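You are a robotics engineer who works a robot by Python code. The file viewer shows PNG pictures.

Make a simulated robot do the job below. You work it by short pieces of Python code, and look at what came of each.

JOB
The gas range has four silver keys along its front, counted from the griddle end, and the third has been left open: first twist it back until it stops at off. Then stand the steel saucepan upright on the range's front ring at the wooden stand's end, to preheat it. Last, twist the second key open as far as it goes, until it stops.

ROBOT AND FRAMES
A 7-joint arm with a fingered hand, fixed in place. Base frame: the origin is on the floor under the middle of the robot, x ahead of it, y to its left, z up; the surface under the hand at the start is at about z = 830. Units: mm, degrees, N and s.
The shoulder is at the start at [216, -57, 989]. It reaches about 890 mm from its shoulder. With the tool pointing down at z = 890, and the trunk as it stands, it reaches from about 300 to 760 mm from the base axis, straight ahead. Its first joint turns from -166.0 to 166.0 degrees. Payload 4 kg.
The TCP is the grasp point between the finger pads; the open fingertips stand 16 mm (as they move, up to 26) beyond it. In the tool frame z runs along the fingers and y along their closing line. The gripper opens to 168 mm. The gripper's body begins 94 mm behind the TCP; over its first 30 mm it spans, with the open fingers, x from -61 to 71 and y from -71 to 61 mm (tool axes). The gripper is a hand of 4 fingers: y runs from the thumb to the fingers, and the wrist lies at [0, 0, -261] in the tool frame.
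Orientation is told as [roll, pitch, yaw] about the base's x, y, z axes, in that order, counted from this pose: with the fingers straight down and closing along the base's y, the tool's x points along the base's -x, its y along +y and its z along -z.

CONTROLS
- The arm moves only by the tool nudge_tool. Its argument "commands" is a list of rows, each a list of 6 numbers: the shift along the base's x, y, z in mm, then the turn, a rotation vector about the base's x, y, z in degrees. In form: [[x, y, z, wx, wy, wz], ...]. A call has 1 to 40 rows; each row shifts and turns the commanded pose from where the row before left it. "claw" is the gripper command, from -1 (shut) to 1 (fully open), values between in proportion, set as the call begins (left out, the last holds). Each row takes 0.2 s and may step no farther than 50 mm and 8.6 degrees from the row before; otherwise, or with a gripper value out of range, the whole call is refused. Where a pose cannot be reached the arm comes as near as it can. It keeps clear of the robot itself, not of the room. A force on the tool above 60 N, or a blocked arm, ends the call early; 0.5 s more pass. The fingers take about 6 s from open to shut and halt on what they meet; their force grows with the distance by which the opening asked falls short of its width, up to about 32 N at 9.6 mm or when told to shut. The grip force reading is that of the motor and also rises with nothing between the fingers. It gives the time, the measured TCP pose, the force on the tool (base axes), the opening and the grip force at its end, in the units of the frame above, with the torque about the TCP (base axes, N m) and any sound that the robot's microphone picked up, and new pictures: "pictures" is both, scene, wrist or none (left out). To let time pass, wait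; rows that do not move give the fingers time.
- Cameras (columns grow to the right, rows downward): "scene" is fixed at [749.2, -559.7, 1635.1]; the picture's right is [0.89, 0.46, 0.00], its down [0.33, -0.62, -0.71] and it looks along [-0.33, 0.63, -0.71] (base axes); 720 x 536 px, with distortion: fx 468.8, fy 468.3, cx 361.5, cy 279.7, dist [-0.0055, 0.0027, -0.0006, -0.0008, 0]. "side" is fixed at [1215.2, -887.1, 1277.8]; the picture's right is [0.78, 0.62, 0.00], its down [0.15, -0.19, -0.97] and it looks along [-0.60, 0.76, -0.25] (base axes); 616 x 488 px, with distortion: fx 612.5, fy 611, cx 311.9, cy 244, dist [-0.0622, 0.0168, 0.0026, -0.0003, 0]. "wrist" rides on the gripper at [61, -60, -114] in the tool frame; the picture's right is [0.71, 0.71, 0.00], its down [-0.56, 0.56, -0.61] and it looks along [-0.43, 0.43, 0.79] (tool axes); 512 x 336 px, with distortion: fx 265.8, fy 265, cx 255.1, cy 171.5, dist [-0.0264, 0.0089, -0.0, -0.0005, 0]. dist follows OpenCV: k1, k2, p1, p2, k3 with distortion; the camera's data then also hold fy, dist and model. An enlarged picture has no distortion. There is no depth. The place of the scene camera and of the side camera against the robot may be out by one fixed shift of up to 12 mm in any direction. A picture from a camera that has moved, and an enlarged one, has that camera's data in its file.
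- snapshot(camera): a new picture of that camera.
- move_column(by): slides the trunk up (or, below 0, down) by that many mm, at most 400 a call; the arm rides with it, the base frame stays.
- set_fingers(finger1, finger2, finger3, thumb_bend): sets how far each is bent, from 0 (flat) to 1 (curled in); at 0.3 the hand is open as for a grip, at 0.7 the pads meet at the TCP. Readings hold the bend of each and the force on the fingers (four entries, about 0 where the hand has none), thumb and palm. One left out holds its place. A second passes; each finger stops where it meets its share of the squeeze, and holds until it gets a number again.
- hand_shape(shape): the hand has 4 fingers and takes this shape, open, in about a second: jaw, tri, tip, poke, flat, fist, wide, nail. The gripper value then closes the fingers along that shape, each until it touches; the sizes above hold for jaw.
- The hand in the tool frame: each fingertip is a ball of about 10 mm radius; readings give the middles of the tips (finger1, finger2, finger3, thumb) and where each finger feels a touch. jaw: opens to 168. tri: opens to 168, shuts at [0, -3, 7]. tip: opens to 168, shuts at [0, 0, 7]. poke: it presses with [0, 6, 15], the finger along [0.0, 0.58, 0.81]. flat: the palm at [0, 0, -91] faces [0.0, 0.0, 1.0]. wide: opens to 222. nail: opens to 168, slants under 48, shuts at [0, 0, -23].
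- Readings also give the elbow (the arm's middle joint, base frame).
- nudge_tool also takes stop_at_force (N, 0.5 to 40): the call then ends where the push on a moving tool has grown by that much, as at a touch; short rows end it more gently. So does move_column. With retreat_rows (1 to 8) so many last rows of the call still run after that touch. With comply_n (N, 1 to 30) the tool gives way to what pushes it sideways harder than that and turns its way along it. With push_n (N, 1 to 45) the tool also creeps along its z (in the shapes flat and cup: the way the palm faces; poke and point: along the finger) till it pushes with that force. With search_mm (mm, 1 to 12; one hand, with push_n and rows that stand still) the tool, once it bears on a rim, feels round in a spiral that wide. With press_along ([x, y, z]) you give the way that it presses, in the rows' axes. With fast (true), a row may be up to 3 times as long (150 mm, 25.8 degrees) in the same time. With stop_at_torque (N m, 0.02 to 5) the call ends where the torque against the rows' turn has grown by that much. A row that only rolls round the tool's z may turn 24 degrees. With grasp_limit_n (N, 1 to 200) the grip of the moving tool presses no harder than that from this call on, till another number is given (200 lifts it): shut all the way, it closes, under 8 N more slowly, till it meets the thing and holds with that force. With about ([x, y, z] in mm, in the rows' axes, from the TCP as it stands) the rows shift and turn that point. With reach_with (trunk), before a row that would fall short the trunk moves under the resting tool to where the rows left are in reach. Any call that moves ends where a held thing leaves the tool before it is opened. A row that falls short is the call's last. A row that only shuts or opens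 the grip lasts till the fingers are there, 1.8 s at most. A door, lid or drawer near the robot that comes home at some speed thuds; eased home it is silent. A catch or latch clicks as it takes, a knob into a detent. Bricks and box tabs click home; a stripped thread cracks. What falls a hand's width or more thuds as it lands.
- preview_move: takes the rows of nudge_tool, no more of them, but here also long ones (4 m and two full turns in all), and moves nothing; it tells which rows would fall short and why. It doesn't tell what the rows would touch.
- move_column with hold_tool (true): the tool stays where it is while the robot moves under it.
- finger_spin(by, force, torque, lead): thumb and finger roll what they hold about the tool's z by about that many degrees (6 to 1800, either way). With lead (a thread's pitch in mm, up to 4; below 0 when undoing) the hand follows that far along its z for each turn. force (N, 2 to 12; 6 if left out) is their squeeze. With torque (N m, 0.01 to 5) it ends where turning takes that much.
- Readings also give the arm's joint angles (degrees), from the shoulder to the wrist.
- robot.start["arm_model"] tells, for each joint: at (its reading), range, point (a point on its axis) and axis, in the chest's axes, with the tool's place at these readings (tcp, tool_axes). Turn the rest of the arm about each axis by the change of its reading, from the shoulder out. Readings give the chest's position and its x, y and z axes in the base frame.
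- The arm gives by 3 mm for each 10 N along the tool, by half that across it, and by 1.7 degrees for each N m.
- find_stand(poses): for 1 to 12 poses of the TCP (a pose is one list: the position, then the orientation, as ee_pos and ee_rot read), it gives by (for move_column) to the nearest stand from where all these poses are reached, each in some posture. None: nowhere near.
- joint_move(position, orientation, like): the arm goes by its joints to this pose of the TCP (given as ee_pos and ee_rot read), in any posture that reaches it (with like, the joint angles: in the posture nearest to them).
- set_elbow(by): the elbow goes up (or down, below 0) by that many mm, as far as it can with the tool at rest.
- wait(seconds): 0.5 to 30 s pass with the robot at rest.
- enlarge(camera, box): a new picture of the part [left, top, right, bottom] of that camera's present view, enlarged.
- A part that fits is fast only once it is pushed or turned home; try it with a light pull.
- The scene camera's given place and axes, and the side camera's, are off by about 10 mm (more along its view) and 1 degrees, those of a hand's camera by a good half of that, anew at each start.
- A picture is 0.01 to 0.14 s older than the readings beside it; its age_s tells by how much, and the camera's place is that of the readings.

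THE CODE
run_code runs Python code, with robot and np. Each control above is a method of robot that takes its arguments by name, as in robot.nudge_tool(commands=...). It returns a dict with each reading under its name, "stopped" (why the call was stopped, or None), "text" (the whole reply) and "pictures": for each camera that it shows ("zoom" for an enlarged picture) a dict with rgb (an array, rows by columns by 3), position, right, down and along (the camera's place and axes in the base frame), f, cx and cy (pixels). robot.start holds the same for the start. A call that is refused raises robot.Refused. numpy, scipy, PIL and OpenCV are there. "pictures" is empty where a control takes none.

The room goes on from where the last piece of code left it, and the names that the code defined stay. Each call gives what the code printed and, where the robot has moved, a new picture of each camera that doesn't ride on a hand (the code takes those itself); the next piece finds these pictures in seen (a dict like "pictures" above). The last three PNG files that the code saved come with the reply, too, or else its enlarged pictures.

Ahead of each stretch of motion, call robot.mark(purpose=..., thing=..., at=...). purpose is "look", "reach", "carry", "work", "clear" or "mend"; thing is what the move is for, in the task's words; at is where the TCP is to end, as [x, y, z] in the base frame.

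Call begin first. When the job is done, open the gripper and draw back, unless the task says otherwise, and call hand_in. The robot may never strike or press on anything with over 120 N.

Request:
begin()

```text
The code runs in /workdir/runs/start0.
clock: 0.0
ee_pos: [453.4, 54.1, 1107.8]
ee_rot: [0.1, 0.0, 0.0]
force: [0.2, 0.2, -0.2]
wrist_torque: [-0.04, 0.0, -0.03]
opening: 167.9
grip_force: 0.0
shape: jaw
bend: [0.3, 0.3, 0.3, 0.3]
finger forces: [0.1, 0.0, 0.1, 0.0, 0.0, 0.1]
fingertips: [[92.6, -0.5, 7.3], [0.0, 93.6, 7.0], [-93.0, -0.4, 7.0], [-0.1, -92.7, 6.5]]
joint angles: [20.0, -33.8, -9.9, 99.9, -42.1, 90.0, -34.1]
elbow: [207.2, -60.1, 1331.2]
trunk travel left (down, up): [-552.0, 38.0]
chest position: [0.1, 1.5, 1068.4]
chest axes: [[1.0, 0.0, 0.0], [0.0, 1.0, 0.0], [0.0, 0.0, 1.0]]
at 0 s; pictures: scene, side
```

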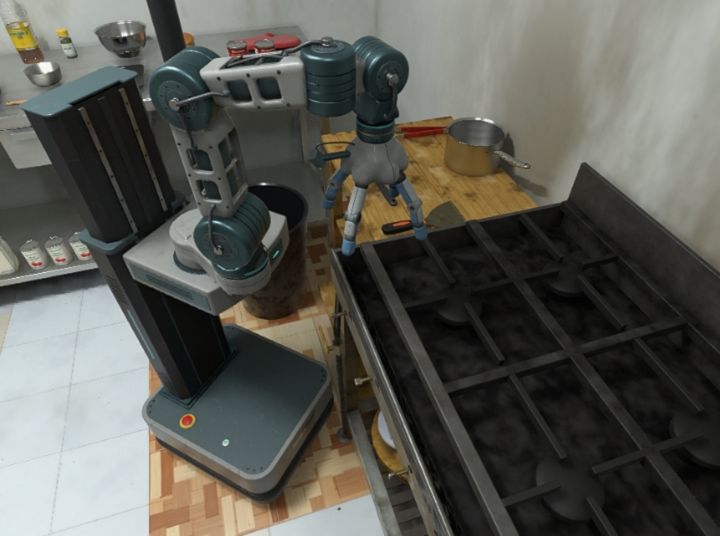

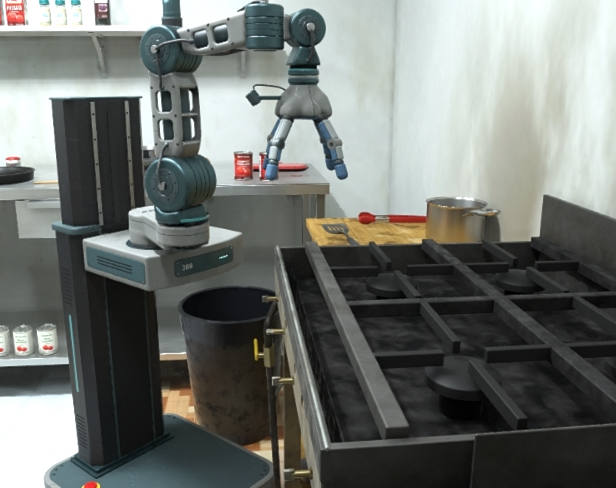

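```python
print({k:v for k,v in robot.start.items() if k not in('pictures','text')})
from PIL import Image
import cv2
def save(r,name,cam=None):
    p=r['pictures']; k=cam or list(p)[0]
    Image.fromarray(p[k]['rgb']).save(name); return p[k]
z1=save(robot.enlarge(camera='side',box=[220,270,380,488]),'z1.png')
z2=save(robot.enlarge(camera='scene',box=[300,280,480,536]),'z2.png')
w0=save(robot.snapshot(camera='wrist'),'w0.png')
print({k:v for k,v in z1.items() if k!='rgb'},z1['rgb'].shape)
print({k:v for k,v in w0.items() if k!='rgb'})
```

```text
{'stopped': None, 'clock': 0.0, 'ee_pos': [453.4, 54.1, 1107.8], 'ee_rot': [0.1, 0.0, 0.0], 'force': [0.2, 0.2, -0.2], 'wrist_torque': [-0.04, 0.0, -0.03], 'opening': 167.9, 'grip_force': 0.0, 'shape': 'jaw', 'bend': [0.3, 0.3, 0.3, 0.3], 'finger forces': [0.1, 0.0, 0.1, 0.0, 0.0, 0.1], 'fingertips': [[92.6, -0.5, 7.3], [0.0, 93.6, 7.0], [-93.0, -0.4, 7.0], [-0.1, -92.7, 6.5]], 'joint angles': [20.0, -33.8, -9.9, 99.9, -42.1, 90.0, -34.1], 'elbow': [207.2, -60.1, 1331.2], 'trunk travel left (down, up)': [-552.0, 38.0], 'chest position': [0.1, 1.5, 1068.4], 'chest axes': [[1.0, 0.0, 0.0], [0.0, 1.0, 0.0], [0.0, 0.0, 1.0]], 'arm_model': {'at': [19.96, -33.75, -9.93, 99.93, -42.12, 90.0, -34.07], 'range': [[-164.0, 164.0], [-135.0, 135.0], [-84.0, 118.0], [2.0, 147.0], [-84.0, 84.0], [-115.0, 115.0], [-172.0, 172.0]], 'point': [[60.0, 0.0, -159.7], [216.0, -56.7, -79.7], [216.0, -56.7, 0.1], [206.5, -59.0, 264.6], [411.9, -8.6, 300.6], [453.9, 53.4, 300.6], [453.9, 53.4, 230.6]], 'axis': [[0.0, 0.0, -1.0], [0.0, 0.0, -1.0], [-0.2385, 0.9711, 0.0], [-0.2385, 0.9711, 0.0], [0.0, 0.0, -1.0], [-0.8282, 0.5604, 0.0], [0.0, 0.0, -1.0]], 'slides': [False, False, False, False, False, False, False], 'tcp': [453.9, 53.4, 39.8], 'tool_axes':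 [[-1.0, 0.0002, 0.0], [0.0002, 1.0, 0.0], [0.0, 0.0, -1.0]]}}
{'position': array([1215.2, -887.1, 1277.8]), 'right': array([0.7824, 0.6228, 0.    ]), 'down': array([ 0.1538, -0.1933, -0.969 ]), 'along': array([-0.6035,  0.7581, -0.247 ]), 'f': 1355.4, 'cx': 334.5, 'cy': -57.8, 'age_s': 0.133} (488, 616, 3)
{'position': array([ 393.2,   -6.6, 1221. ]), 'right': array([-7.073e-01,  7.069e-01,  3.000e-04]), 'down': array([0.5575, 0.5576, 0.6151]), 'along': array([ 0.4347,  0.4352, -0.7884]), 'f': 265.8, 'cx': 255.1, 'cy': 171.5, 'fy': 265.0, 'dist': array([-0.0264,  0.0089, -0.    , -0.0005,  0.    ]), 'model': 'radial', 'age_s': 0.122}
at 0 s; pictures: z1.png, z2.png, w0.png
```

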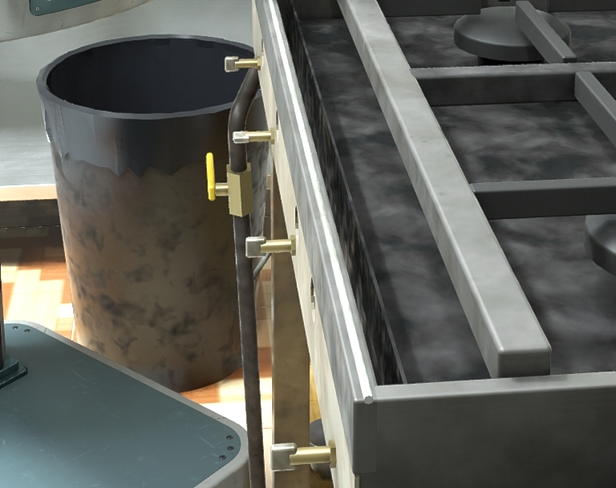

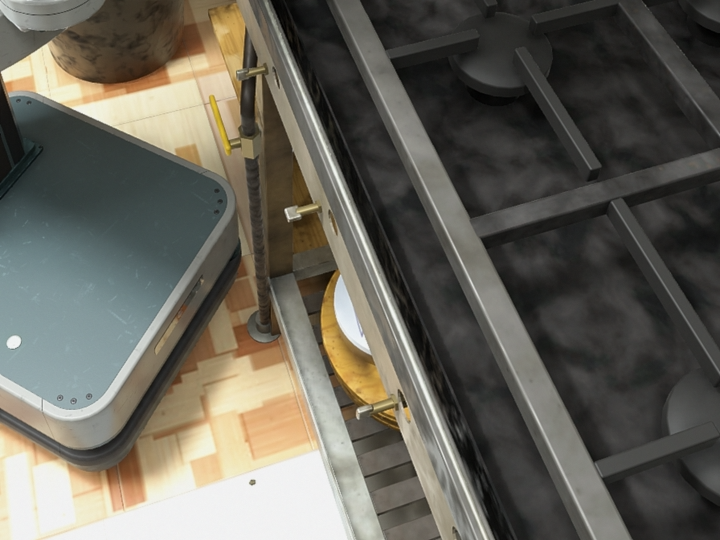

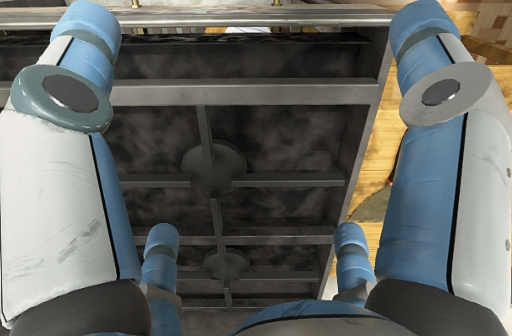

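```python
def zoom(cam,box,name=None):
    p=robot.enlarge(camera=cam,box=box)['pictures']; p=p[list(p)[0]]
    if name: Image.fromarray(p['rgb']).save(name)
    return p
def tile(ps,name,cols=2):
    h=max(p['rgb'].shape[0] for p in ps); w=max(p['rgb'].shape[1] for p in ps)
    rows=(len(ps)+cols-1)//cols
    im=np.zeros((rows*h,cols*w,3),np.uint8)
    for i,p in enumerate(ps):
        a=p['rgb']; im[(i//cols)*h:(i//cols)*h+a.shape[0],(i%cols)*w:(i%cols)*w+a.shape[1]]=a
    Image.fromarray(im).save(name)
def ray(p,u,v):
    if 'dist' in p:
        K=np.array([[p['f'],0,p['cx']],[0,p.get('fy',p['f']),p['cy']],[0,0,1]])
        x,y=cv2.undistortPoints(np.array([[[u,v]]],float),K,np.array(p['dist'],float))[0,0]
    else:
        x=(u-p['cx'])/p['f']; y=(v-p['cy'])/p.get('fy',p['f'])
    d=np.array(p['along'])+x*np.array(p['right'])+y*np.array(p['down'])
    return np.array(p['position'],float),d/np.linalg.norm(d)
def tri(*rs):
    A=np.zeros((3,3));b=np.zeros(3)
    for o,d in rs:
        M=np.eye(3)-np.outer(d,d);A+=M;b+=M@o
    X=np.linalg.solve(A,b)
    return X.round(1),[round(float(np.linalg.norm(np.cross(X-o,d))),1) for o,d in rs]
def onz(r,z):
    o,d=r; return (o+d*(z-o[2])/d[2]).round(1)
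def proj(p,X):
    X=np.atleast_2d(np.array(X,float))-p['position']
    c=np.stack([X@p['right'],X@p['down'],X@p['along']],1)
    K=np.array([[p['f'],0,p['cx']],[0,p.get('fy',p['f']),p['cy']],[0,0,1]])
    return cv2.projectPoints(c,np.zeros(3),np.zeros(3),K,np.array(p.get('dist',np.zeros(5)),float))[0][:,0]
sk=[zoom('side',[c[0]-32,c[1]-25,c[0]+32,c[1]+25]) for c in [(297,463),(283,381),(274,331),(270,299)]]
tile(sk,'a.png')
ck=[zoom('scene',[c[0]-32,c[1]-24,c[0]+32,c[1]+24]) for c in [(398,475),(363,381),(339,315),(325,270)]]
tile(ck,'b.png')
pn=[zoom('scene',[425,100,545,190]),zoom('side',[410,175,520,262])]
tile(pn,'c.png')
print([p['rgb'].shape for p in sk+ck+pn])
```

```text
[(488, 616, 3), (488, 616, 3), (488, 616, 3), (488, 616, 3), (540, 720, 3), (540, 720, 3), (540, 720, 3), (540, 720, 3), (540, 720, 3), (488, 616, 3)]
at 0 s; pictures: a.png, b.png, c.png
```

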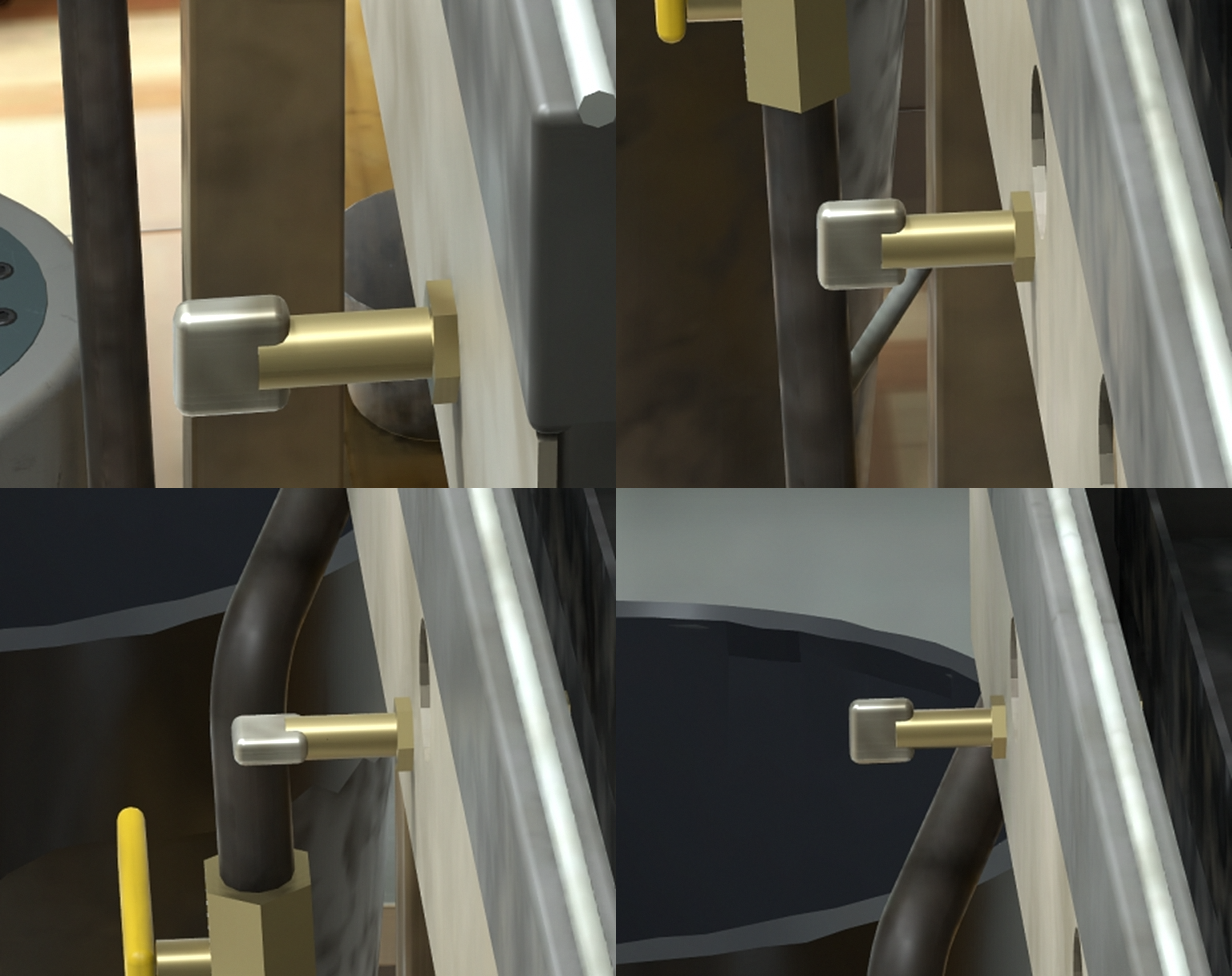

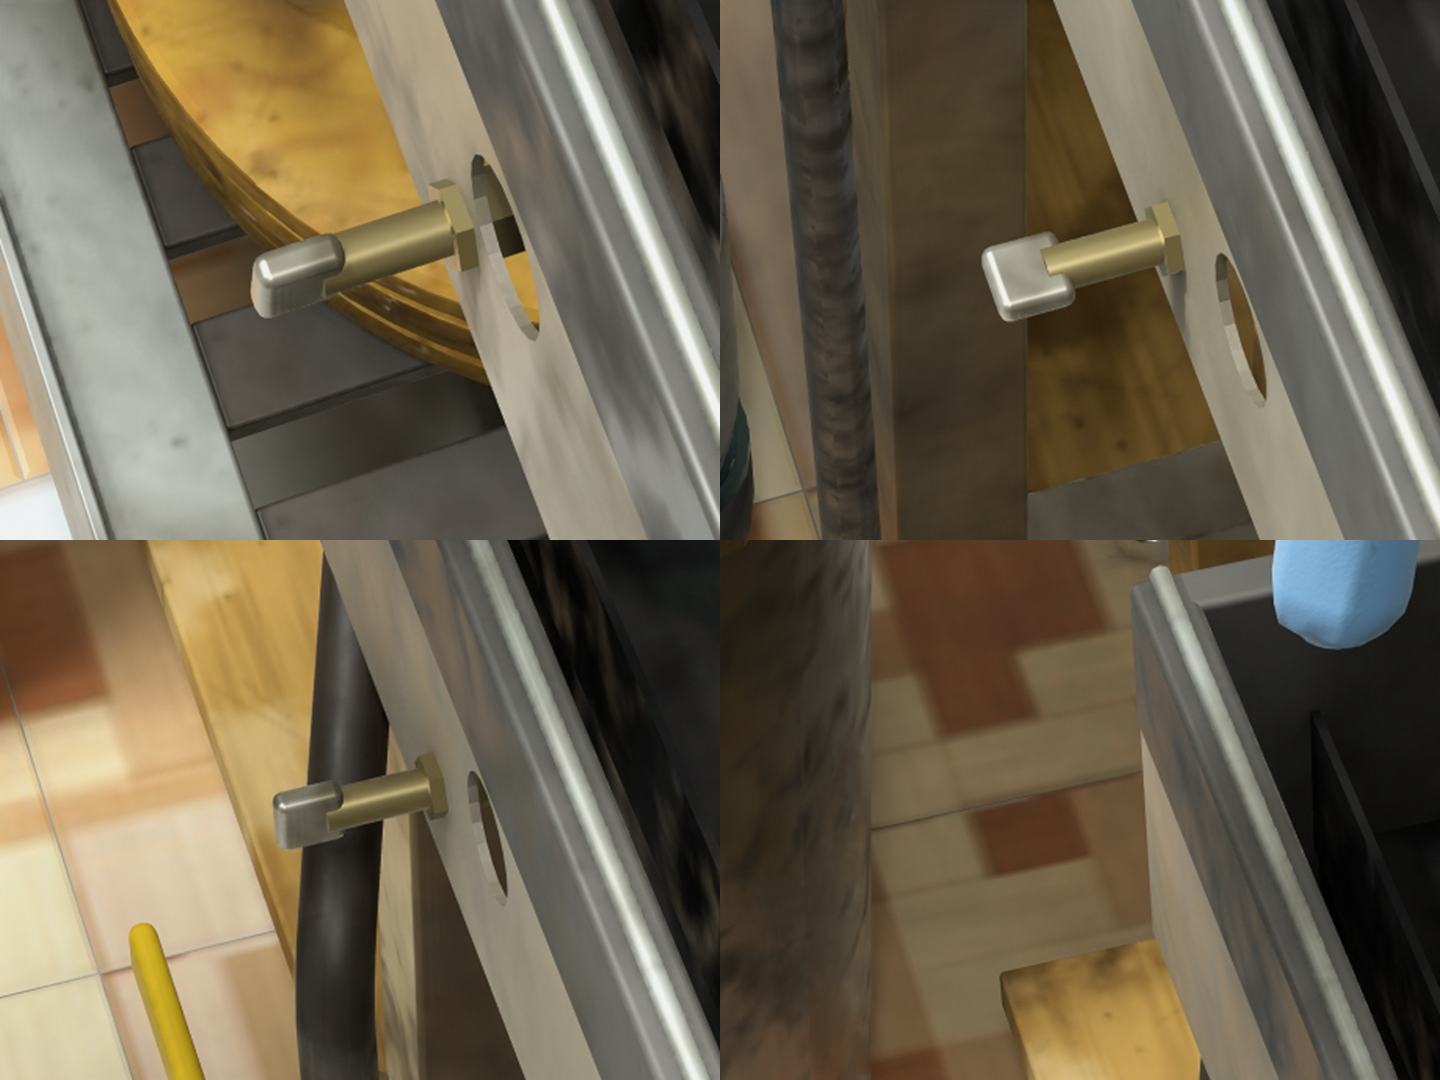

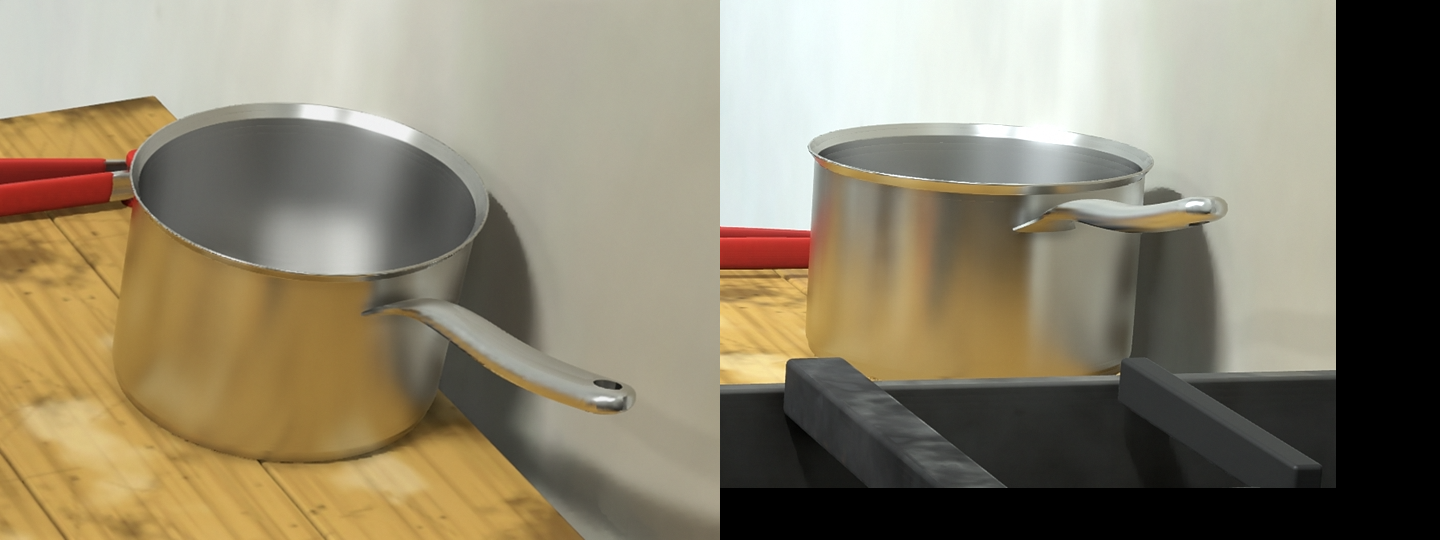

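```python
K={}
K[2]=tri(ray(sk[1],861-616,244),ray(ck[0],297,276))
K[3]=tri(ray(sk[2],269,740-488),ray(ck[1],1028-720,276))
K[4]=tri(ray(sk[3],881-616,731-488),ray(ck[2],308,815-540))
N={}
N[2]=tri(ray(sk[1],1022-616,236),ray(ck[0],455,225))
N[3]=tri(ray(sk[2],404,734-488),ray(ck[1],1166-720,239))
N[4]=tri(ray(sk[3],998-616,728-488),ray(ck[2],432,786-540))
print(K);print(N)
print('handle hole',tri(ray(pn[0],608,384),ray(pn[1],1200-720,200)))
print('rim ctr',tri(ray(pn[0],311,188),ray(pn[1],981-720,154)))
hz=[zoom('scene',[305,130,455,260]),zoom('side',[235,70,375,190])]
tile(hz,'a.png')
rz=[zoom('scene',[385,240,545,380]),zoom('side',[310,235,470,330])]
tile(rz,'b.png')
wz=[zoom('wrist',[100,0,400,200]),zoom('wrist',[130,90,370,250])]
tile(wz,'c.png')
print([p['rgb'].shape for p in hz+rz+wz])
```

```text
{2: (array([ 641.9, -248.9,  843.1]), [3.5, 3.5]), 3: (array([ 505.1, -113.2,  845. ]), [3.6, 3.6]), 4: (array([378.8,  11.8, 846.7]), [3.6, 3.6])}
{2: (array([ 659.9, -230.6,  843. ]), [3.4, 3.4]), 3: (array([523.2, -95.2, 845.1]), [3.4, 3.4]), 4: (array([396.7,  30.2, 846.2]), [3.4, 3.4])}
handle hole (array([627.4, 615.2, 975.3]), [1.5, 1.5])
rim ctr (array([445.5, 769.4, 954.3]), [1.9, 1.9])
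[(540, 720, 3), (488, 616, 3), (540, 720, 3), (488, 616, 3), (333, 512, 3), (333, 512, 3)]
at 0 s; pictures: a.png, b.png, c.png
```

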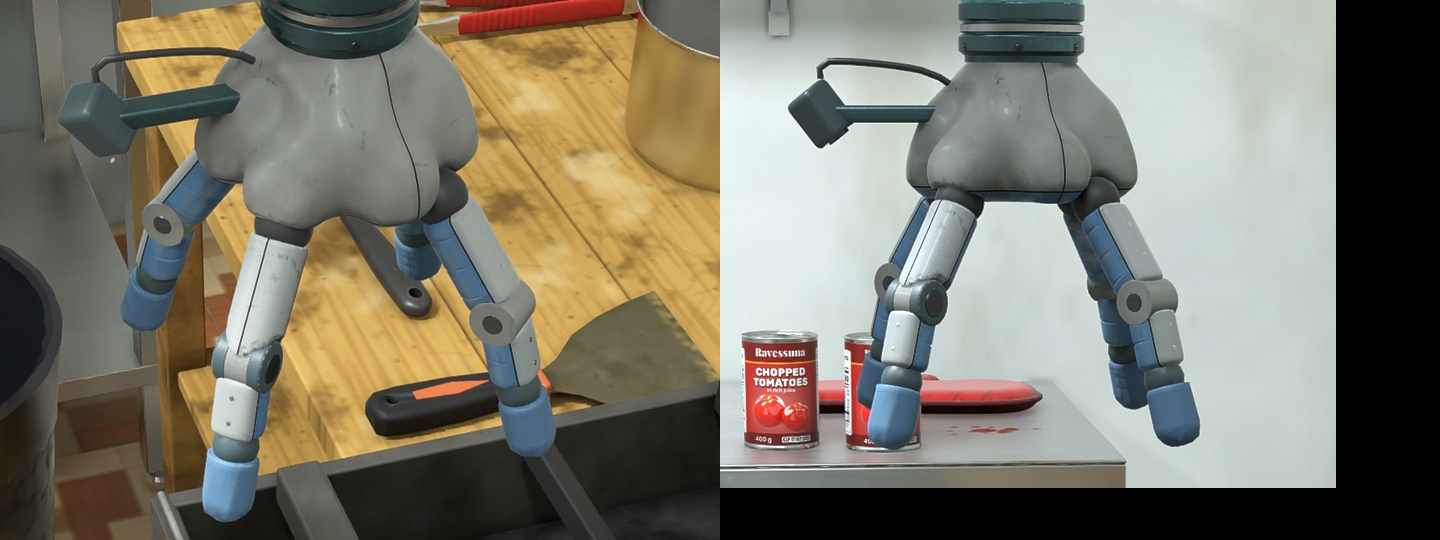

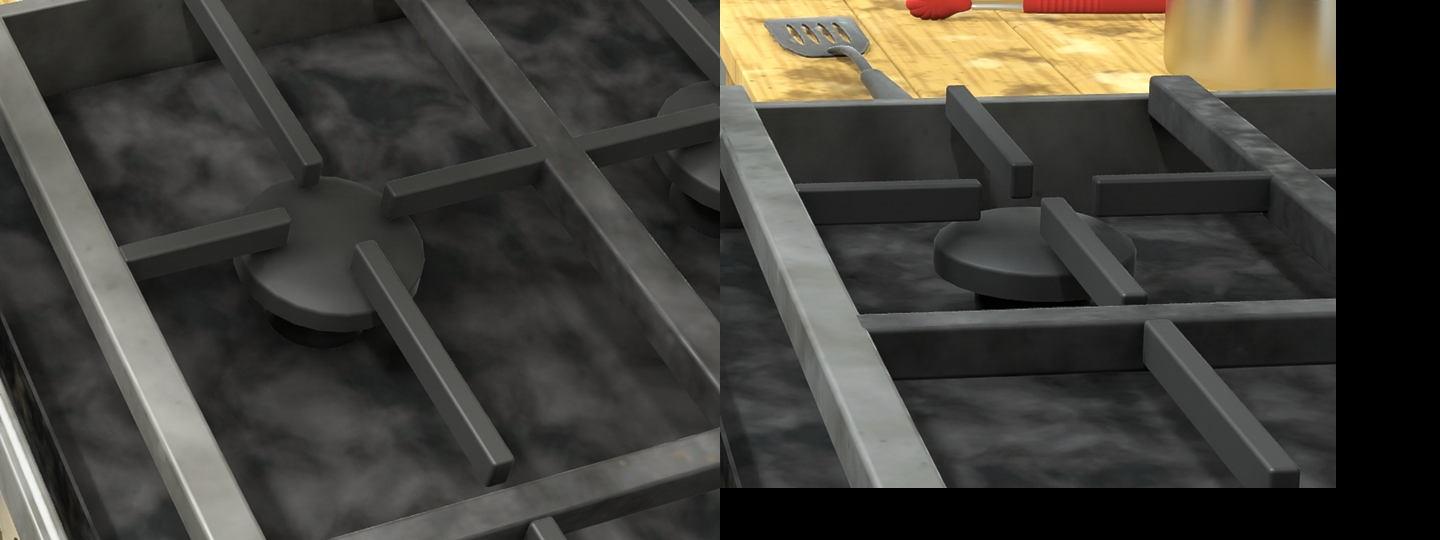

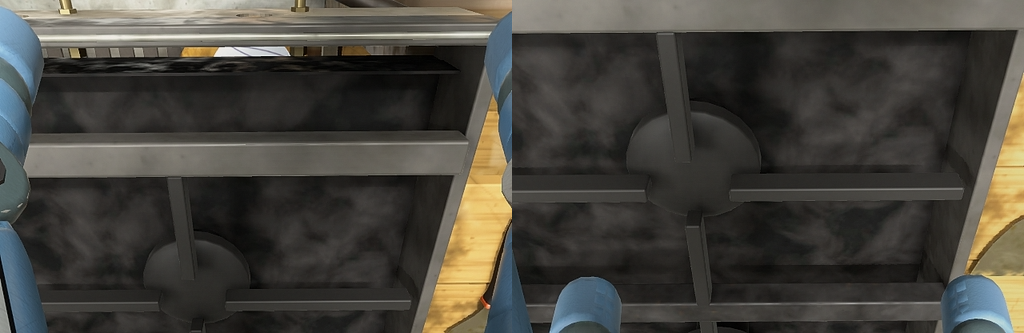

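```python
from scipy.spatial.transform import Rotation as Ro
R0=np.diag([-1.,1,-1])
def Rof(e): return Ro.from_euler('xyz',e,degrees=True).as_matrix()@R0
def Eof(R): return Ro.from_matrix(R@R0.T).as_euler('xyz',degrees=True)
st=robot.start
def tips(r): return np.array(r['ee_pos'])+np.array(r['fingertips'])@Rof(r['ee_rot']).T
T=tips(st);print(T)
def mark(p,Xs,col=(255,0,0),rad=None):
    q=dict(p);a=p['rgb'].copy()
    for X,uv in zip(np.atleast_2d(Xs),proj(p,Xs)):
        c=tuple(int(round(x)) for x in uv)
        cv2.drawMarker(a,c,col,cv2.MARKER_CROSS,9,1)
        if rad: cv2.circle(a,c,int(p['f']*rad/((X-p['position'])@p['along'])),col,1)
    q['rgb']=a;return q
ax=[np.array(st['ee_pos'])+[0,0,h] for h in (91,150,170)]
tile([mark(mark(p,T,rad=10),ax,(0,255,0)) for p in hz],'a.png')
ringobs={'far':[(312,163),(302,164),(219,195)],'front':[(286,213),(259,182),(169,161)],'back':[(389,187),(376,178),(181,226)],'near':[(366,243),(333,199),(134,196)]}
for k,o in ringobs.items():
    rs=[ray(p,*uv) for p,uv in zip([rz[0],rz[1],wz[1]],o)]
    print(k,tri(*rs[:2]),tri(rs[0],rs[2]),tri(rs[1],rs[2]))
print(tri(ray(sk[2],404,734-488),ray(wz[0],68,11)),tri(ray(ck[1],1166-720,239),ray(wz[0],68,11)))
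print(tri(ray(sk[3],998-616,728-488),ray(wz[0],300,9)),tri(ray(ck[2],432,786-540),ray(wz[0],300,9)))
```

```text
[[ 360.8          53.61274166 1100.49913845]
 [ 453.4         147.71207474 1100.9633734 ]
 [ 546.4          53.71221791 1100.79931253]
 [ 453.5         -38.58851418 1101.13821796]]
far (array([596.7, 141.4, 937.9]), [1.4, 1.4]) (array([595.3, 149. , 929.2]), [1.9, 1.9]) (array([591.5, 145.5, 934.5]), [1.4, 1.4])
front (array([597.1,  99.3, 937.8]), [1.7, 1.7]) (array([595.9, 104.9, 930.7]), [2.2, 2.2]) (array([592.3, 102.2, 934.9]), [1.2, 1.2])
back (array([639.6, 143.9, 937.4]), [1.3, 1.3]) (array([638.5, 150.3, 928.8]), [2.7, 2.7]) (array([634.7, 147.1, 933.6]), [2.3, 2.3])
near (array([641.4,  98.8, 937.3]), [1.8, 1.8]) (array([640.4, 108.1, 926.7]), [1.9, 1.9]) (array([634.9, 105. , 933. ]), [1.3, 1.3])
(array([518.7, -86.5, 840.9]), [5.6, 5.6]) (array([523.6, -85. , 834.8]), [1.7, 1.7])
(array([396.1,  33.8, 844.8]), [5.4, 5.4]) (array([398.6,  36.7, 843.1]), [1.8, 1.8])
at 0 s; pictures: a.png
```

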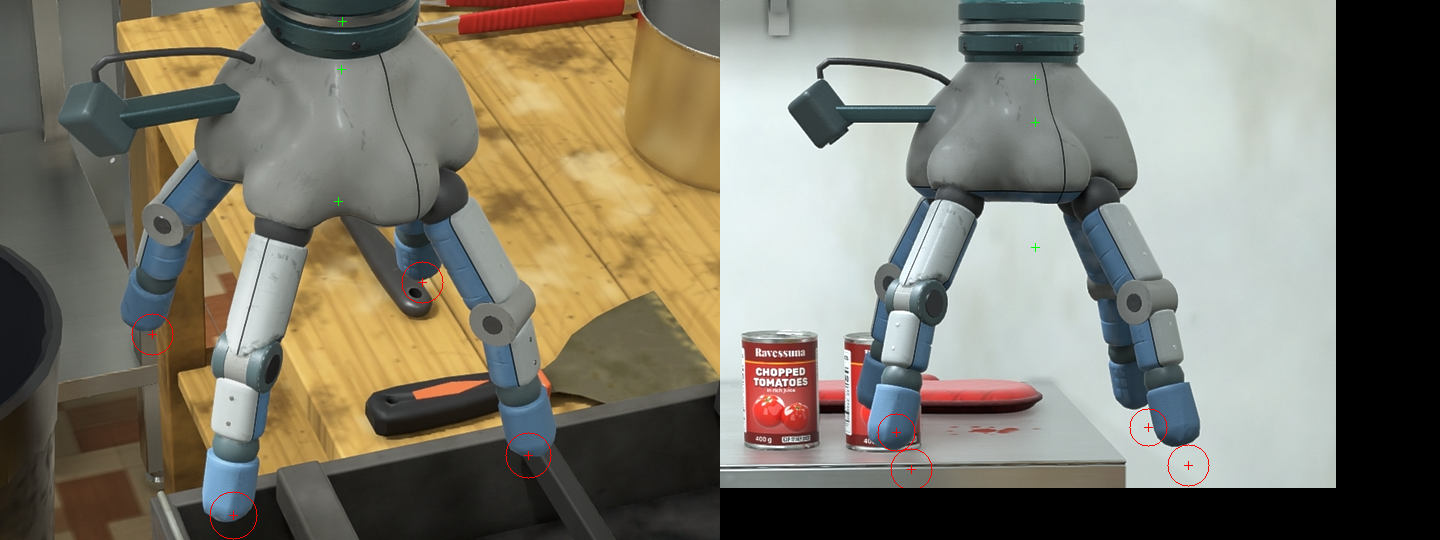

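```python
wa=[zoom('wrist',[0,0,170,112]),zoom('wrist',[342,0,512,112]),zoom('wrist',[120,205,210,265]),zoom('wrist',[305,205,395,265])]
tile([mark(p,T,rad=10) for p in wa],'a.png')
am=st['arm_model'];ch=np.array(st['chest position'])
JP=np.array(am['point'])+ch;JA=np.array(am['axis'])
az=[zoom('scene',[130,20,440,300]),zoom('side',[100,0,360,260])]
def jl(p):
    q=mark(p,JP,(0,255,0))
    for a,b in zip(JP,JA):
        u=proj(p,[a-70*b,a+70*b]).round().astype(int);cv2.line(q['rgb'],tuple(map(int,u[0])),tuple(map(int,u[1])),(255,0,0),1)
    return q
tile([jl(p) for p in az],'b.png')
gz=[zoom('scene',[320,100,720,400]),zoom('side',[260,170,616,450])]
tile(gz,'c.png')
```

```text
at 0 s; pictures: a.png, b.png, c.png
```

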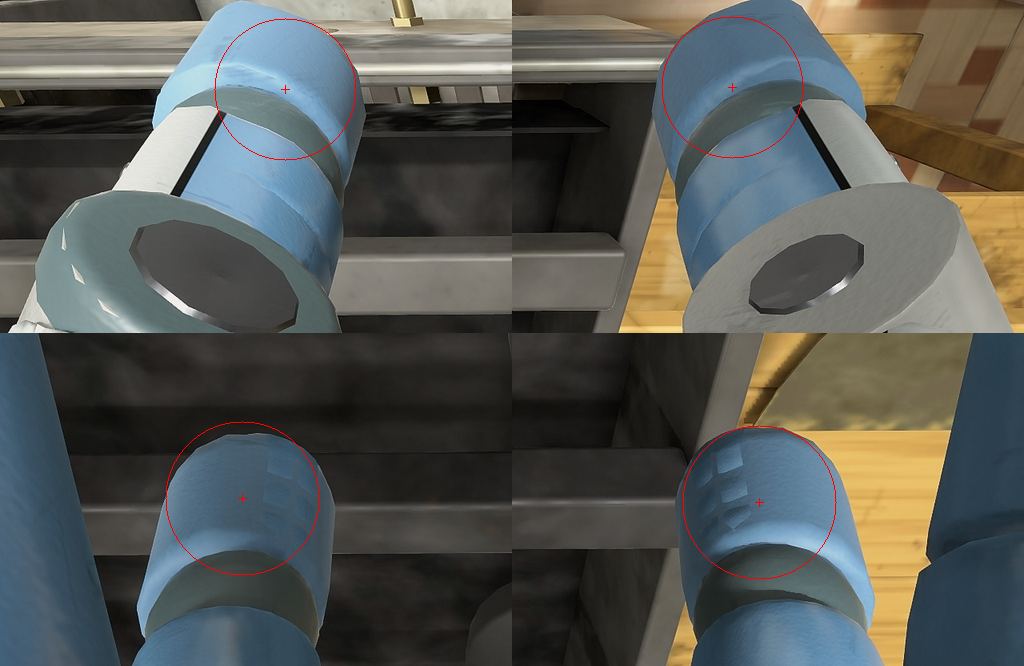

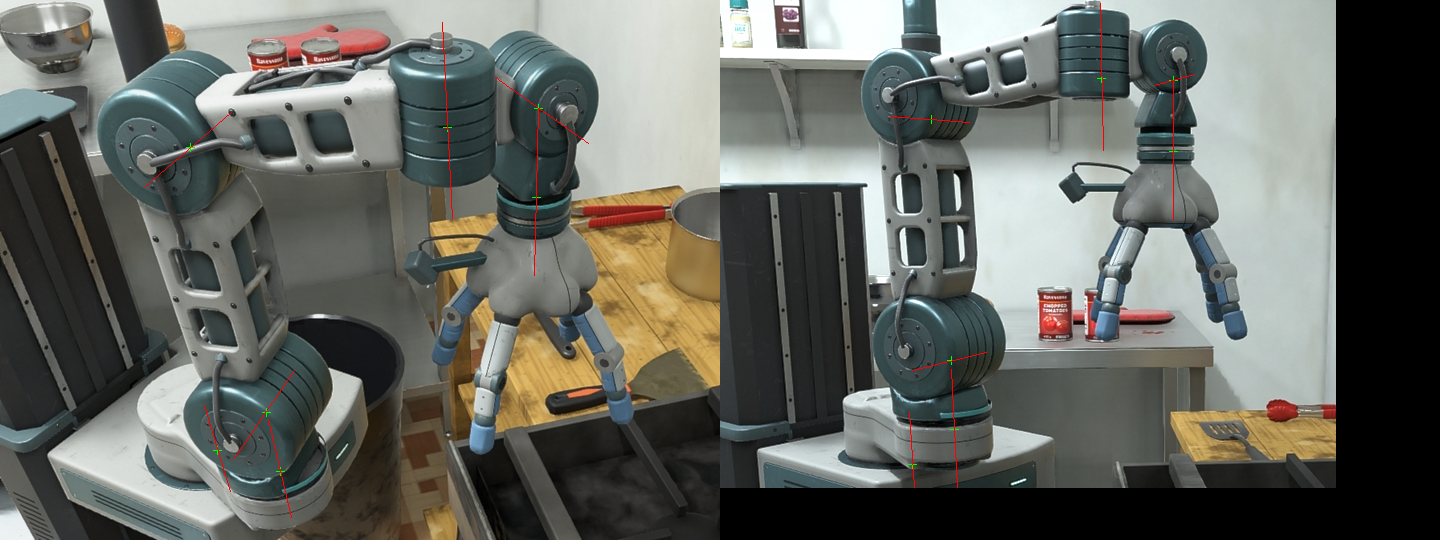

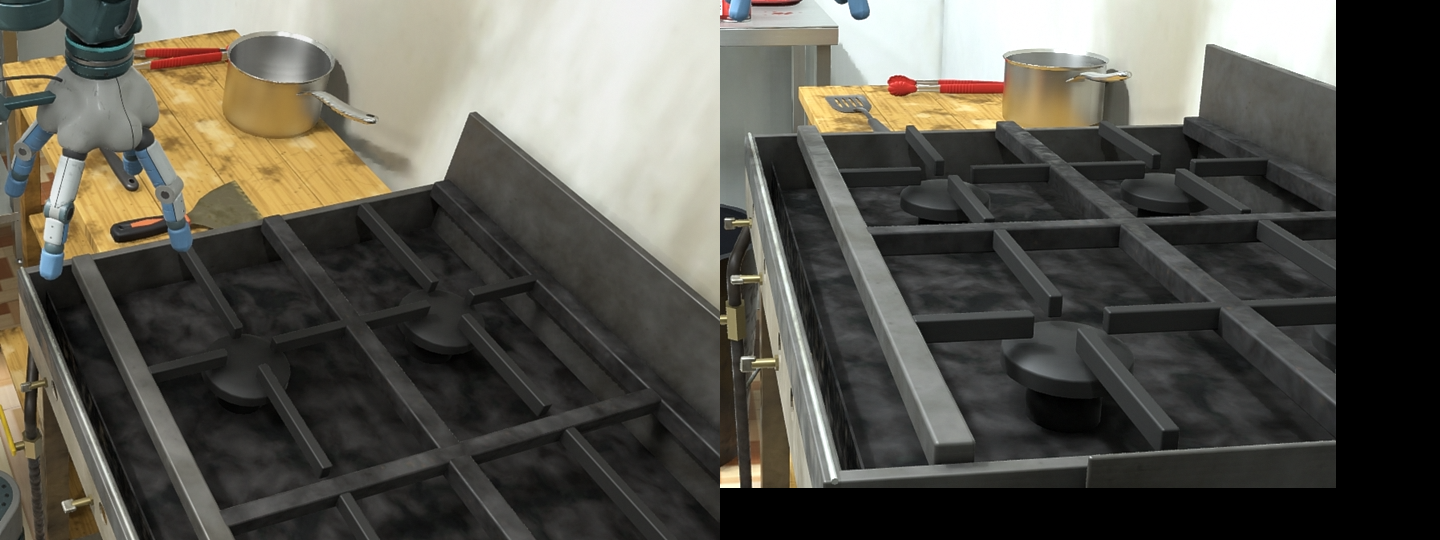

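```python
from scipy.optimize import least_squares
def tag(ps,c,r=None):
    for p in ps:
        p['cam']=c
        if c=='wrist': p['Rt']=Rof((r or st)['ee_rot'])
tag(sk+[pn[1],hz[1],rz[1],az[1],gz[1],z1],'side');tag(ck+[pn[0],hz[0],rz[0],az[0],gz[0],z2],'scene');tag(wz+wa+[w0],'wrist')
CAL={c:np.zeros(6) for c in('scene','side','wrist')}
def cor(p,cal=None):
    x=(cal or CAL)[p['cam']];q=dict(p)
    Rc=np.stack([p['right'],p['down'],p['along']],1)
    q['position']=p['position']+Rc@x[:3]
    Rn=Rc@Ro.from_rotvec(x[3:],degrees=True).as_matrix()
    q['right'],q['down'],q['along']=Rn.T;return q
KN=[(hz[0],(145,311),T[0],1.5),(hz[0],(418,261),T[1],1.5),(hz[0],(531,434),T[2],1.5),(hz[0],(228,497),T[3],1.5),
    (hz[1],(413,390),T[1],1.5),(hz[1],(457,425),T[2],1.5),(hz[1],(170,429),T[3],1.5),
    (wa[2],(249,175),T[2],.8),(wa[3],(245,169),T[1],.8),(wa[0],(281,85),T[3],1.5),(wa[1],(227,80),T[0],1.5)]
LN=[(3,[(az[0],(146,161)),(az[1],(168,94))]),(2,[(az[0],(231,447)),(az[1],(184,352))]),(5,[(az[0],(570,114)),(az[1],(460,53))]),(4,[(az[0],(441,37)),(az[1],(373,2))])]
FP={'k2':[(sk[1],(245,244)),(ck[0],(297,276))],'k3':[(sk[2],(269,252)),(ck[1],(308,276))],'k4':[(sk[3],(265,243)),(ck[2],(308,275))],
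'n2':[(sk[1],(406,236)),(ck[0],(455,225))],'n3':[(sk[2],(404,246)),(ck[1],(446,239)),(wz[0],(68,11))],'n4':[(sk[3],(382,240)),(ck[2],(432,246)),(wz[0],(300,9))],
'hole':[(pn[0],(608,384)),(pn[1],(480,200))],'splash':[(gz[0],(473,112)),(gz[1],(490,44))],'wood':[(hz[0],(118,22)),(gz[1],(79,87))]}
for k,o in ringobs.items(): FP[k]=list(zip([rz[0],rz[1],wz[1]],o))
def perr(p,uv,X,cal):
    q=cor(p,cal);o,d=ray(q,*uv);e=(X-o)-d*((X-o)@d);return np.array([e@q['right'],e@q['down']]),np.linalg.norm(X-o)
def BA():
    global CAL,P
    ks=list(FP)
    x0=np.concatenate([np.zeros(18),np.zeros(len(LN))]+[tri(*[ray(p,*uv) for p,uv in FP[k]])[0] for k in ks])
    def un(x): return {'scene':x[:6],'side':x[6:12],'wrist':x[12:18]},x[18:18+len(LN)],dict(zip(ks,x[18+len(LN):].reshape(-1,3)))
    def f(x):
        cal,t,P=un(x);r=[]
        for c,s in(('scene',(8,8,12,.6,.6,.6)),('side',(8,8,12,.6,.6,.6)),('wrist',(3,3,4,.35,.35,.35))): r+=list(cal[c]/s)
        for p,uv,X,s in KN: r+=list(perr(p,uv,X,cal)[0]/s)
        for (j,ob),tt in zip(LN,t):
            for p,uv in ob: r+=list(perr(p,uv,JP[j]+tt*JA[j],cal)[0]/3)
        for k in ks:
            for p,uv in FP[k]:
                e,D=perr(p,uv,P[k],cal); r+=list(e/(0.3+D*0.0005))
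        for a,b in(('n2','n3'),('n3','n4'),('k2','n2'),('k3','n3'),('k4','n4'),('far','near'),('front','back')): r.append((P[a][2]-P[b][2])/0.3)
        return np.array(r)
    s=least_squares(f,x0);CAL,t,P=un(s.x)
    print('cost',s.cost,len(s.fun),{k:v.round(2) for k,v in CAL.items()})
    for k in ks: print(k,P[k].round(1),tri(*[ray(cor(p),*uv) for p,uv in FP[k]])[1])
    return s
s=BA();print(s.fun.round(1))
```

```text
cost 10.454397125515776 127 {'scene': array([-1.63, -0.05, 10.82, -0.54,  0.24,  0.04]), 'side': array([ 2.88, 12.81, 17.2 , -0.19,  0.28, -0.29]), 'wrist': array([-0.11,  0.14, -0.77,  0.27, -0.03,  0.2 ])}
k2 [ 644.5 -243.1  826.9] [0.0, 0.0]
k3 [ 507.2 -105.8  826.9] [0.1, 0.1]
k4 [380.3  20.7 826.9] [0.0, 0.0]
n2 [ 662.6 -224.9  826.9] [0.1, 0.1]
n3 [525.4 -87.5 826.9] [0.2, 0.2, 0.3]
n4 [398.6  38.7 826.9] [0.1, 0.1, 0.1]
hole [631.4 619.8 957.8] [0.3, 0.3]
splash [ 763.3  585.6 1019.4] [0.3, 0.3]
wood [-64.2 710.1 824.1] [0.2, 0.2]
far [598.8 150.1 919.3] [0.5, 0.1, 0.4]
front [599.7 105.4 920.3] [0.8, 0.6, 0.6]
back [641.9 150.3 920.2] [0.3, 0.3, 0.3]
near [643.2 107.1 919.3] [0.4, 0.4, 0.3]
[-0.2 -0.   0.9 -0.9  0.4  0.1  0.4  1.6  1.4 -0.3  0.5 -0.5 -0.   0.
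 -0.2  0.8 -0.1  0.6  0.2  0.4  0.3 -0.4 -1.   0.1  0.1 -0.4  0.2  0.2
 -1.   0.5  0.7 -0.  -0.4 -0.6  0.4  0.4  0.4  0.8 -0.6  0.7  0.   0.2
  0.1 -0.1 -0.2 -0.3 -0.3 -0.4 -0.   0.  -0.  -0.  -0.   0.   0.  -0.
  0.1  0.2 -0.1 -0.1  0.1 -0.1 -0.   0.1 -0.  -0.1  0.   0.   0.2  0.2
 -0.2 -0.1  0.3 -0.   0.2 -0.2 -0.2 -0.4 -0.  -0.2  0.   0.1 -0.   0.
 -0.2  0.1  0.3 -0.2  0.2 -0.1 -0.2  0.1 -0.2  0.1  0.2 -0.1  0.6 -0.5
  0.2  0.3 -0.  -0.6  0.3  1.2 -0.6 -0.1  0.5  0.4  0.   0.2 -0.6 -0.2
 -0.   0.5 -0.3 -0.6  0.4 -0.1 -0.3 -0.1  0.1  0.1  0.1 -0.  -0.   0.2
  0.2]
at 0 s; pictures: none, as the robot has not moved
```

```python
n=np.array([1,1,0])/2**.5; t=np.array([-1,1,0])/2**.5; up=np.array([0,0,1.])
def nt(X): X=np.array(X);return np.array([X@n,X@t,X[2]]).round(1)
def T2(*o): return tri(*[ray(cor(p),*uv) for p,uv in o])
print('front dir',np.degrees(np.arctan2(*(P['n4']-P['n2'])[[1,0]])))
for k in P: print(k,nt(P[k]))
X,e=T2((z2,(220,125)),(z1,(210,175)));print('valve',X,nt(X),e)
def keybox(p,c,ang,L=14.5,W=14,H=6.5,col=(255,0,0)):
    # ang: turn about n (clockwise seen from the front) from upright
    Rk=Ro.from_rotvec(n*ang,degrees=True).as_matrix()
    pts=np.array([c+a*L/2*n+Rk@(b*W/2*up+d*H/2*t) for a in(-1,1) for b in(-1,1) for d in(-1,1)])
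    q=dict(p);q['rgb']=p['rgb'].copy();u=proj(cor(p),pts)
    for i in range(8):
        for j in range(i):
            if bin(i^j).count('1')==1: cv2.line(q['rgb'],tuple((u[i]*16).round().astype(int).tolist()),tuple((u[j]*16).round().astype(int).tolist()),col,1,cv2.LINE_AA,4)
    c0=u.mean(0).astype(int);q['rgb']=cv2.resize(q['rgb'][c0[1]-70:c0[1]+70,c0[0]-70:c0[0]+70],None,fx=2.5,fy=2.5,interpolation=cv2.INTER_CUBIC)
    return q
tile([keybox(p,P['k3'],a) for p in(sk[2],ck[1]) for a in(-80,-90,-100)]+[keybox(sk[1],P['k2'],0),keybox(ck[0],P['k2'],0)],'a.png',3)
# lip: corner near the stand end in scene; near end in side
lz=[zoom('scene',[315,235,385,290]),zoom('side',[255,230,325,285])];tag([lz[0]],'scene');tag([lz[1]],'side');tile(lz,'b.png')
gr=[zoom('side',[280,330,616,488]),zoom('scene',[400,330,720,536])];tile(gr,'c.png')
```

```text
front dir 135.04858026158342
k2 [ 283.9 -627.6  826.9]
k3 [ 283.8 -433.4  826.9]
k4 [ 283.6 -254.3  826.9]
n2 [ 309.5 -627.6  826.9]
n3 [ 309.7 -433.4  826.9]
n4 [ 309.2 -254.5  826.9]
hole [884.7  -8.2 957.8]
splash [ 953.8 -125.6 1019.4]
wood [456.7 547.5 824.1]
far [ 529.6 -317.2  919.3]
front [ 498.6 -349.5  920.3]
back [ 560.2 -347.6  920.2]
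near [ 530.6 -379.1  919.3]
valve [335.7  34.9 695.4] [ 262.1 -212.7  695.4] [0.1, 0.1]
at 0 s; pictures: a.png, b.png, c.png
```

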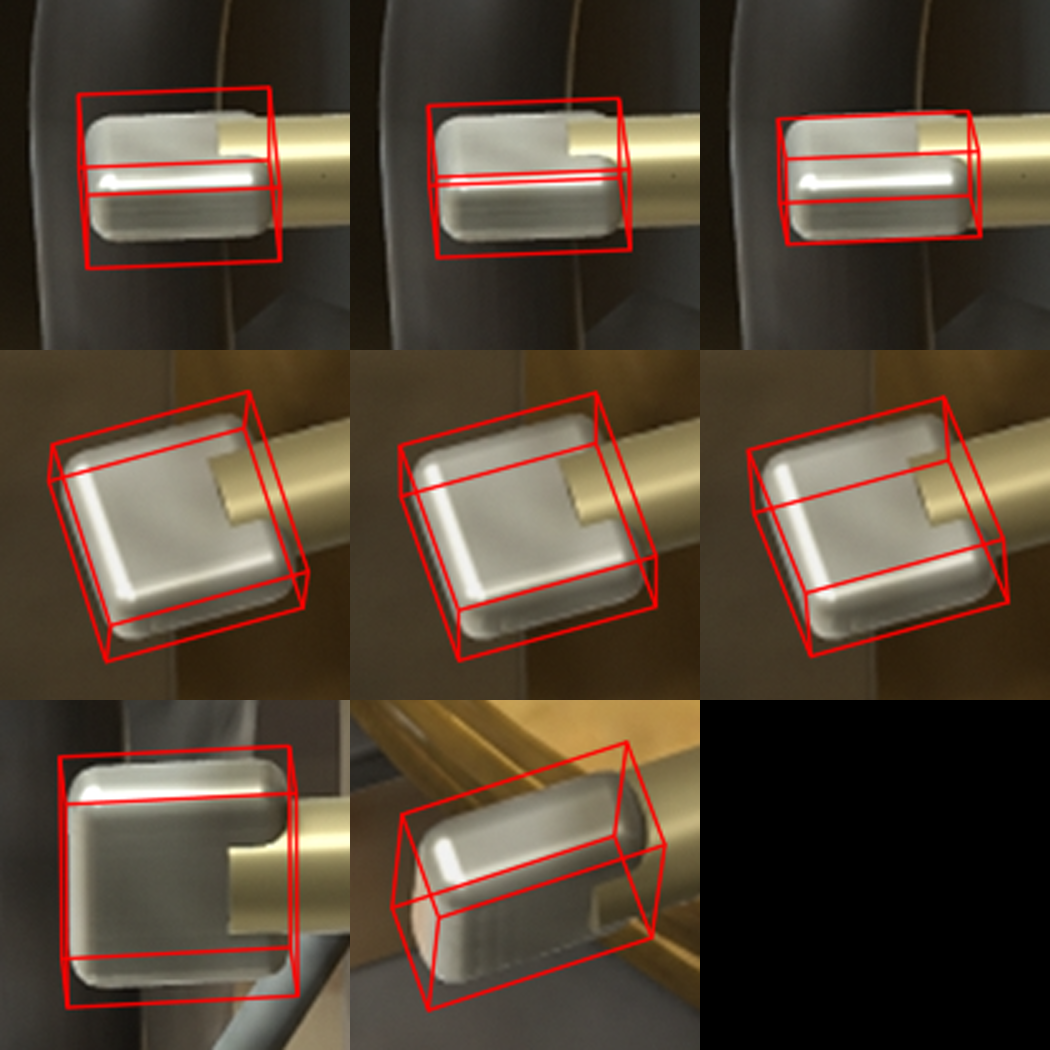

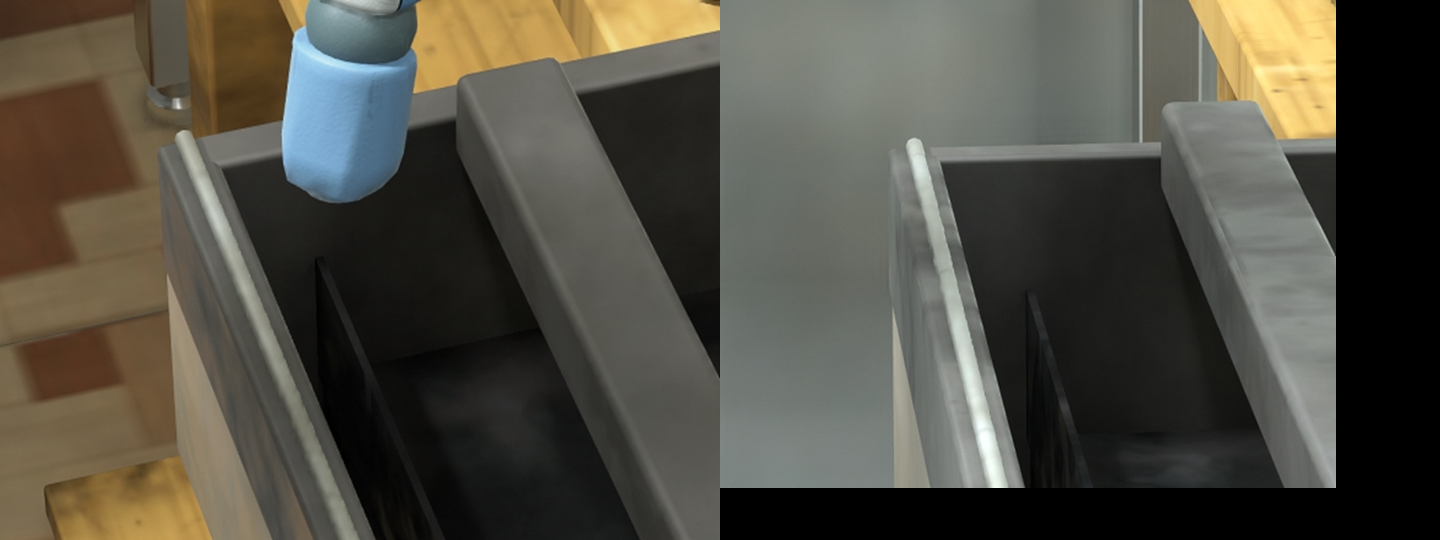

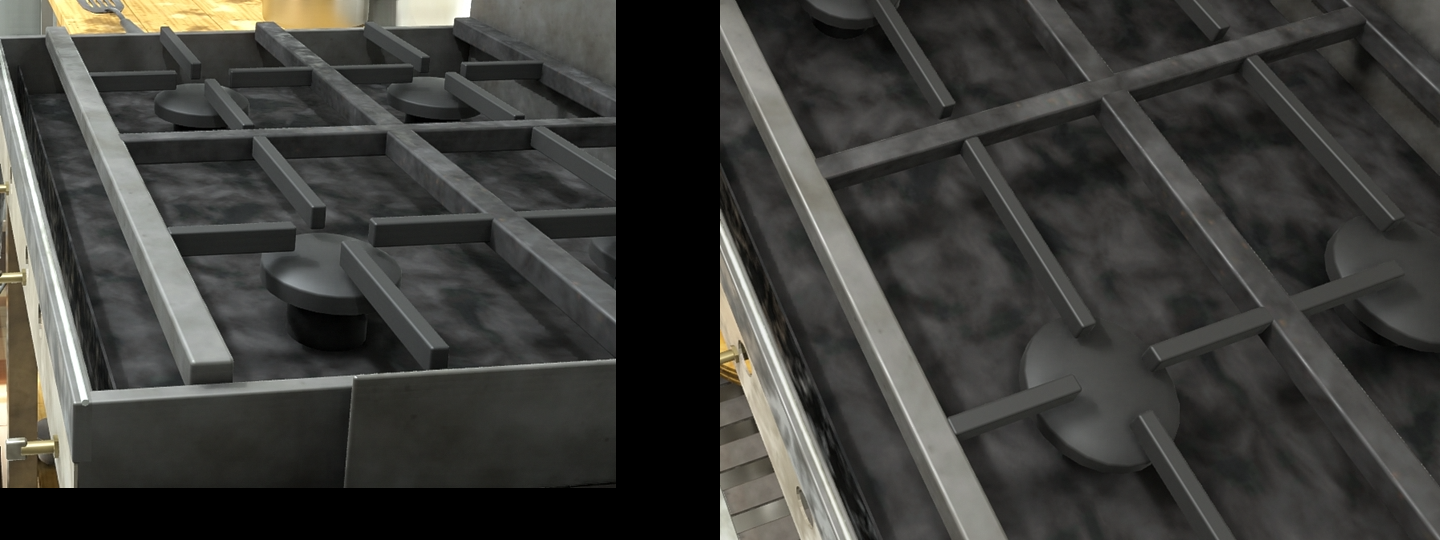

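```python
print('lip',[ (nt(X),e) for X,e in [T2((lz[0],(183,136)),(lz[1],(194,144))),T2((lz[0],(161,149)),(lz[1],(171,151)))]])
rimo=[(pn[0],[(131,175),(290,102),(489,205),(330,279),(200,113),(400,122),(460,160),(180,240),(250,269),(420,267),(470,240),(150,138)]),(pn[1],[(88,149),(434,163),(260,123),(270,186),(160,128),(360,133),(160,177),(380,181)])]
def rimf(x):
    r=[]
    for p,uvs in rimo:
        a=np.linspace(0,2*np.pi,2000);u=proj(cor(p),np.stack([x[0]+x[3]*np.cos(a),x[1]+x[3]*np.sin(a),x[2]+0*a],1))
        for uv in uvs: r.append(np.linalg.norm(u-uv,axis=1).min())
    return r
s=least_squares(rimf,[448,773,937,88],diff_step=1e-3);print(s.x,np.round(s.fun,1));RIM=s.x
def circ(p,c,r,col=(255,0,0)):
    a=np.linspace(0,2*np.pi,100);u=proj(cor(p),np.stack([c[0]+r*np.cos(a),c[1]+r*np.sin(a),c[2]+0*a],1))
    q=dict(p);q['rgb']=p['rgb'].copy();cv2.polylines(q['rgb'],[(u*16).round().astype(np.int32)],False,col,1,cv2.LINE_AA,4);return q
tile([circ(circ(p,RIM[:3],RIM[3]),[RIM[0],RIM[1],835],RIM[3]-5,(0,255,0)) for p in pn],'a.png')
hd=[zoom('scene',[478,136,538,181]),zoom('side',[456,194,506,233])];tag([hd[0]],'scene');tag([hd[1]],'side');tile(hd,'b.png')
sz=[zoom('scene',[320,100,600,260])];tag(sz,'scene');tile(sz,'c.png',1)
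```

```text
lip [(array([ 316.4, -125. ,  907. ]), [0.1, 0.1]), (array([ 310.5, -126.5,  905.7]), [0.1, 0.1])]
[448.74159985 774.6295562  935.33604409  89.47030406] [1.7 2.3 0.2 1.5 0.7 2.6 2.2 0.5 2.4 0.4 1.8 0.3 0.7 0.5 2.2 0.5 1.9 2.2
 1.9 1.3]
at 0 s; pictures: a.png, b.png, c.png
```

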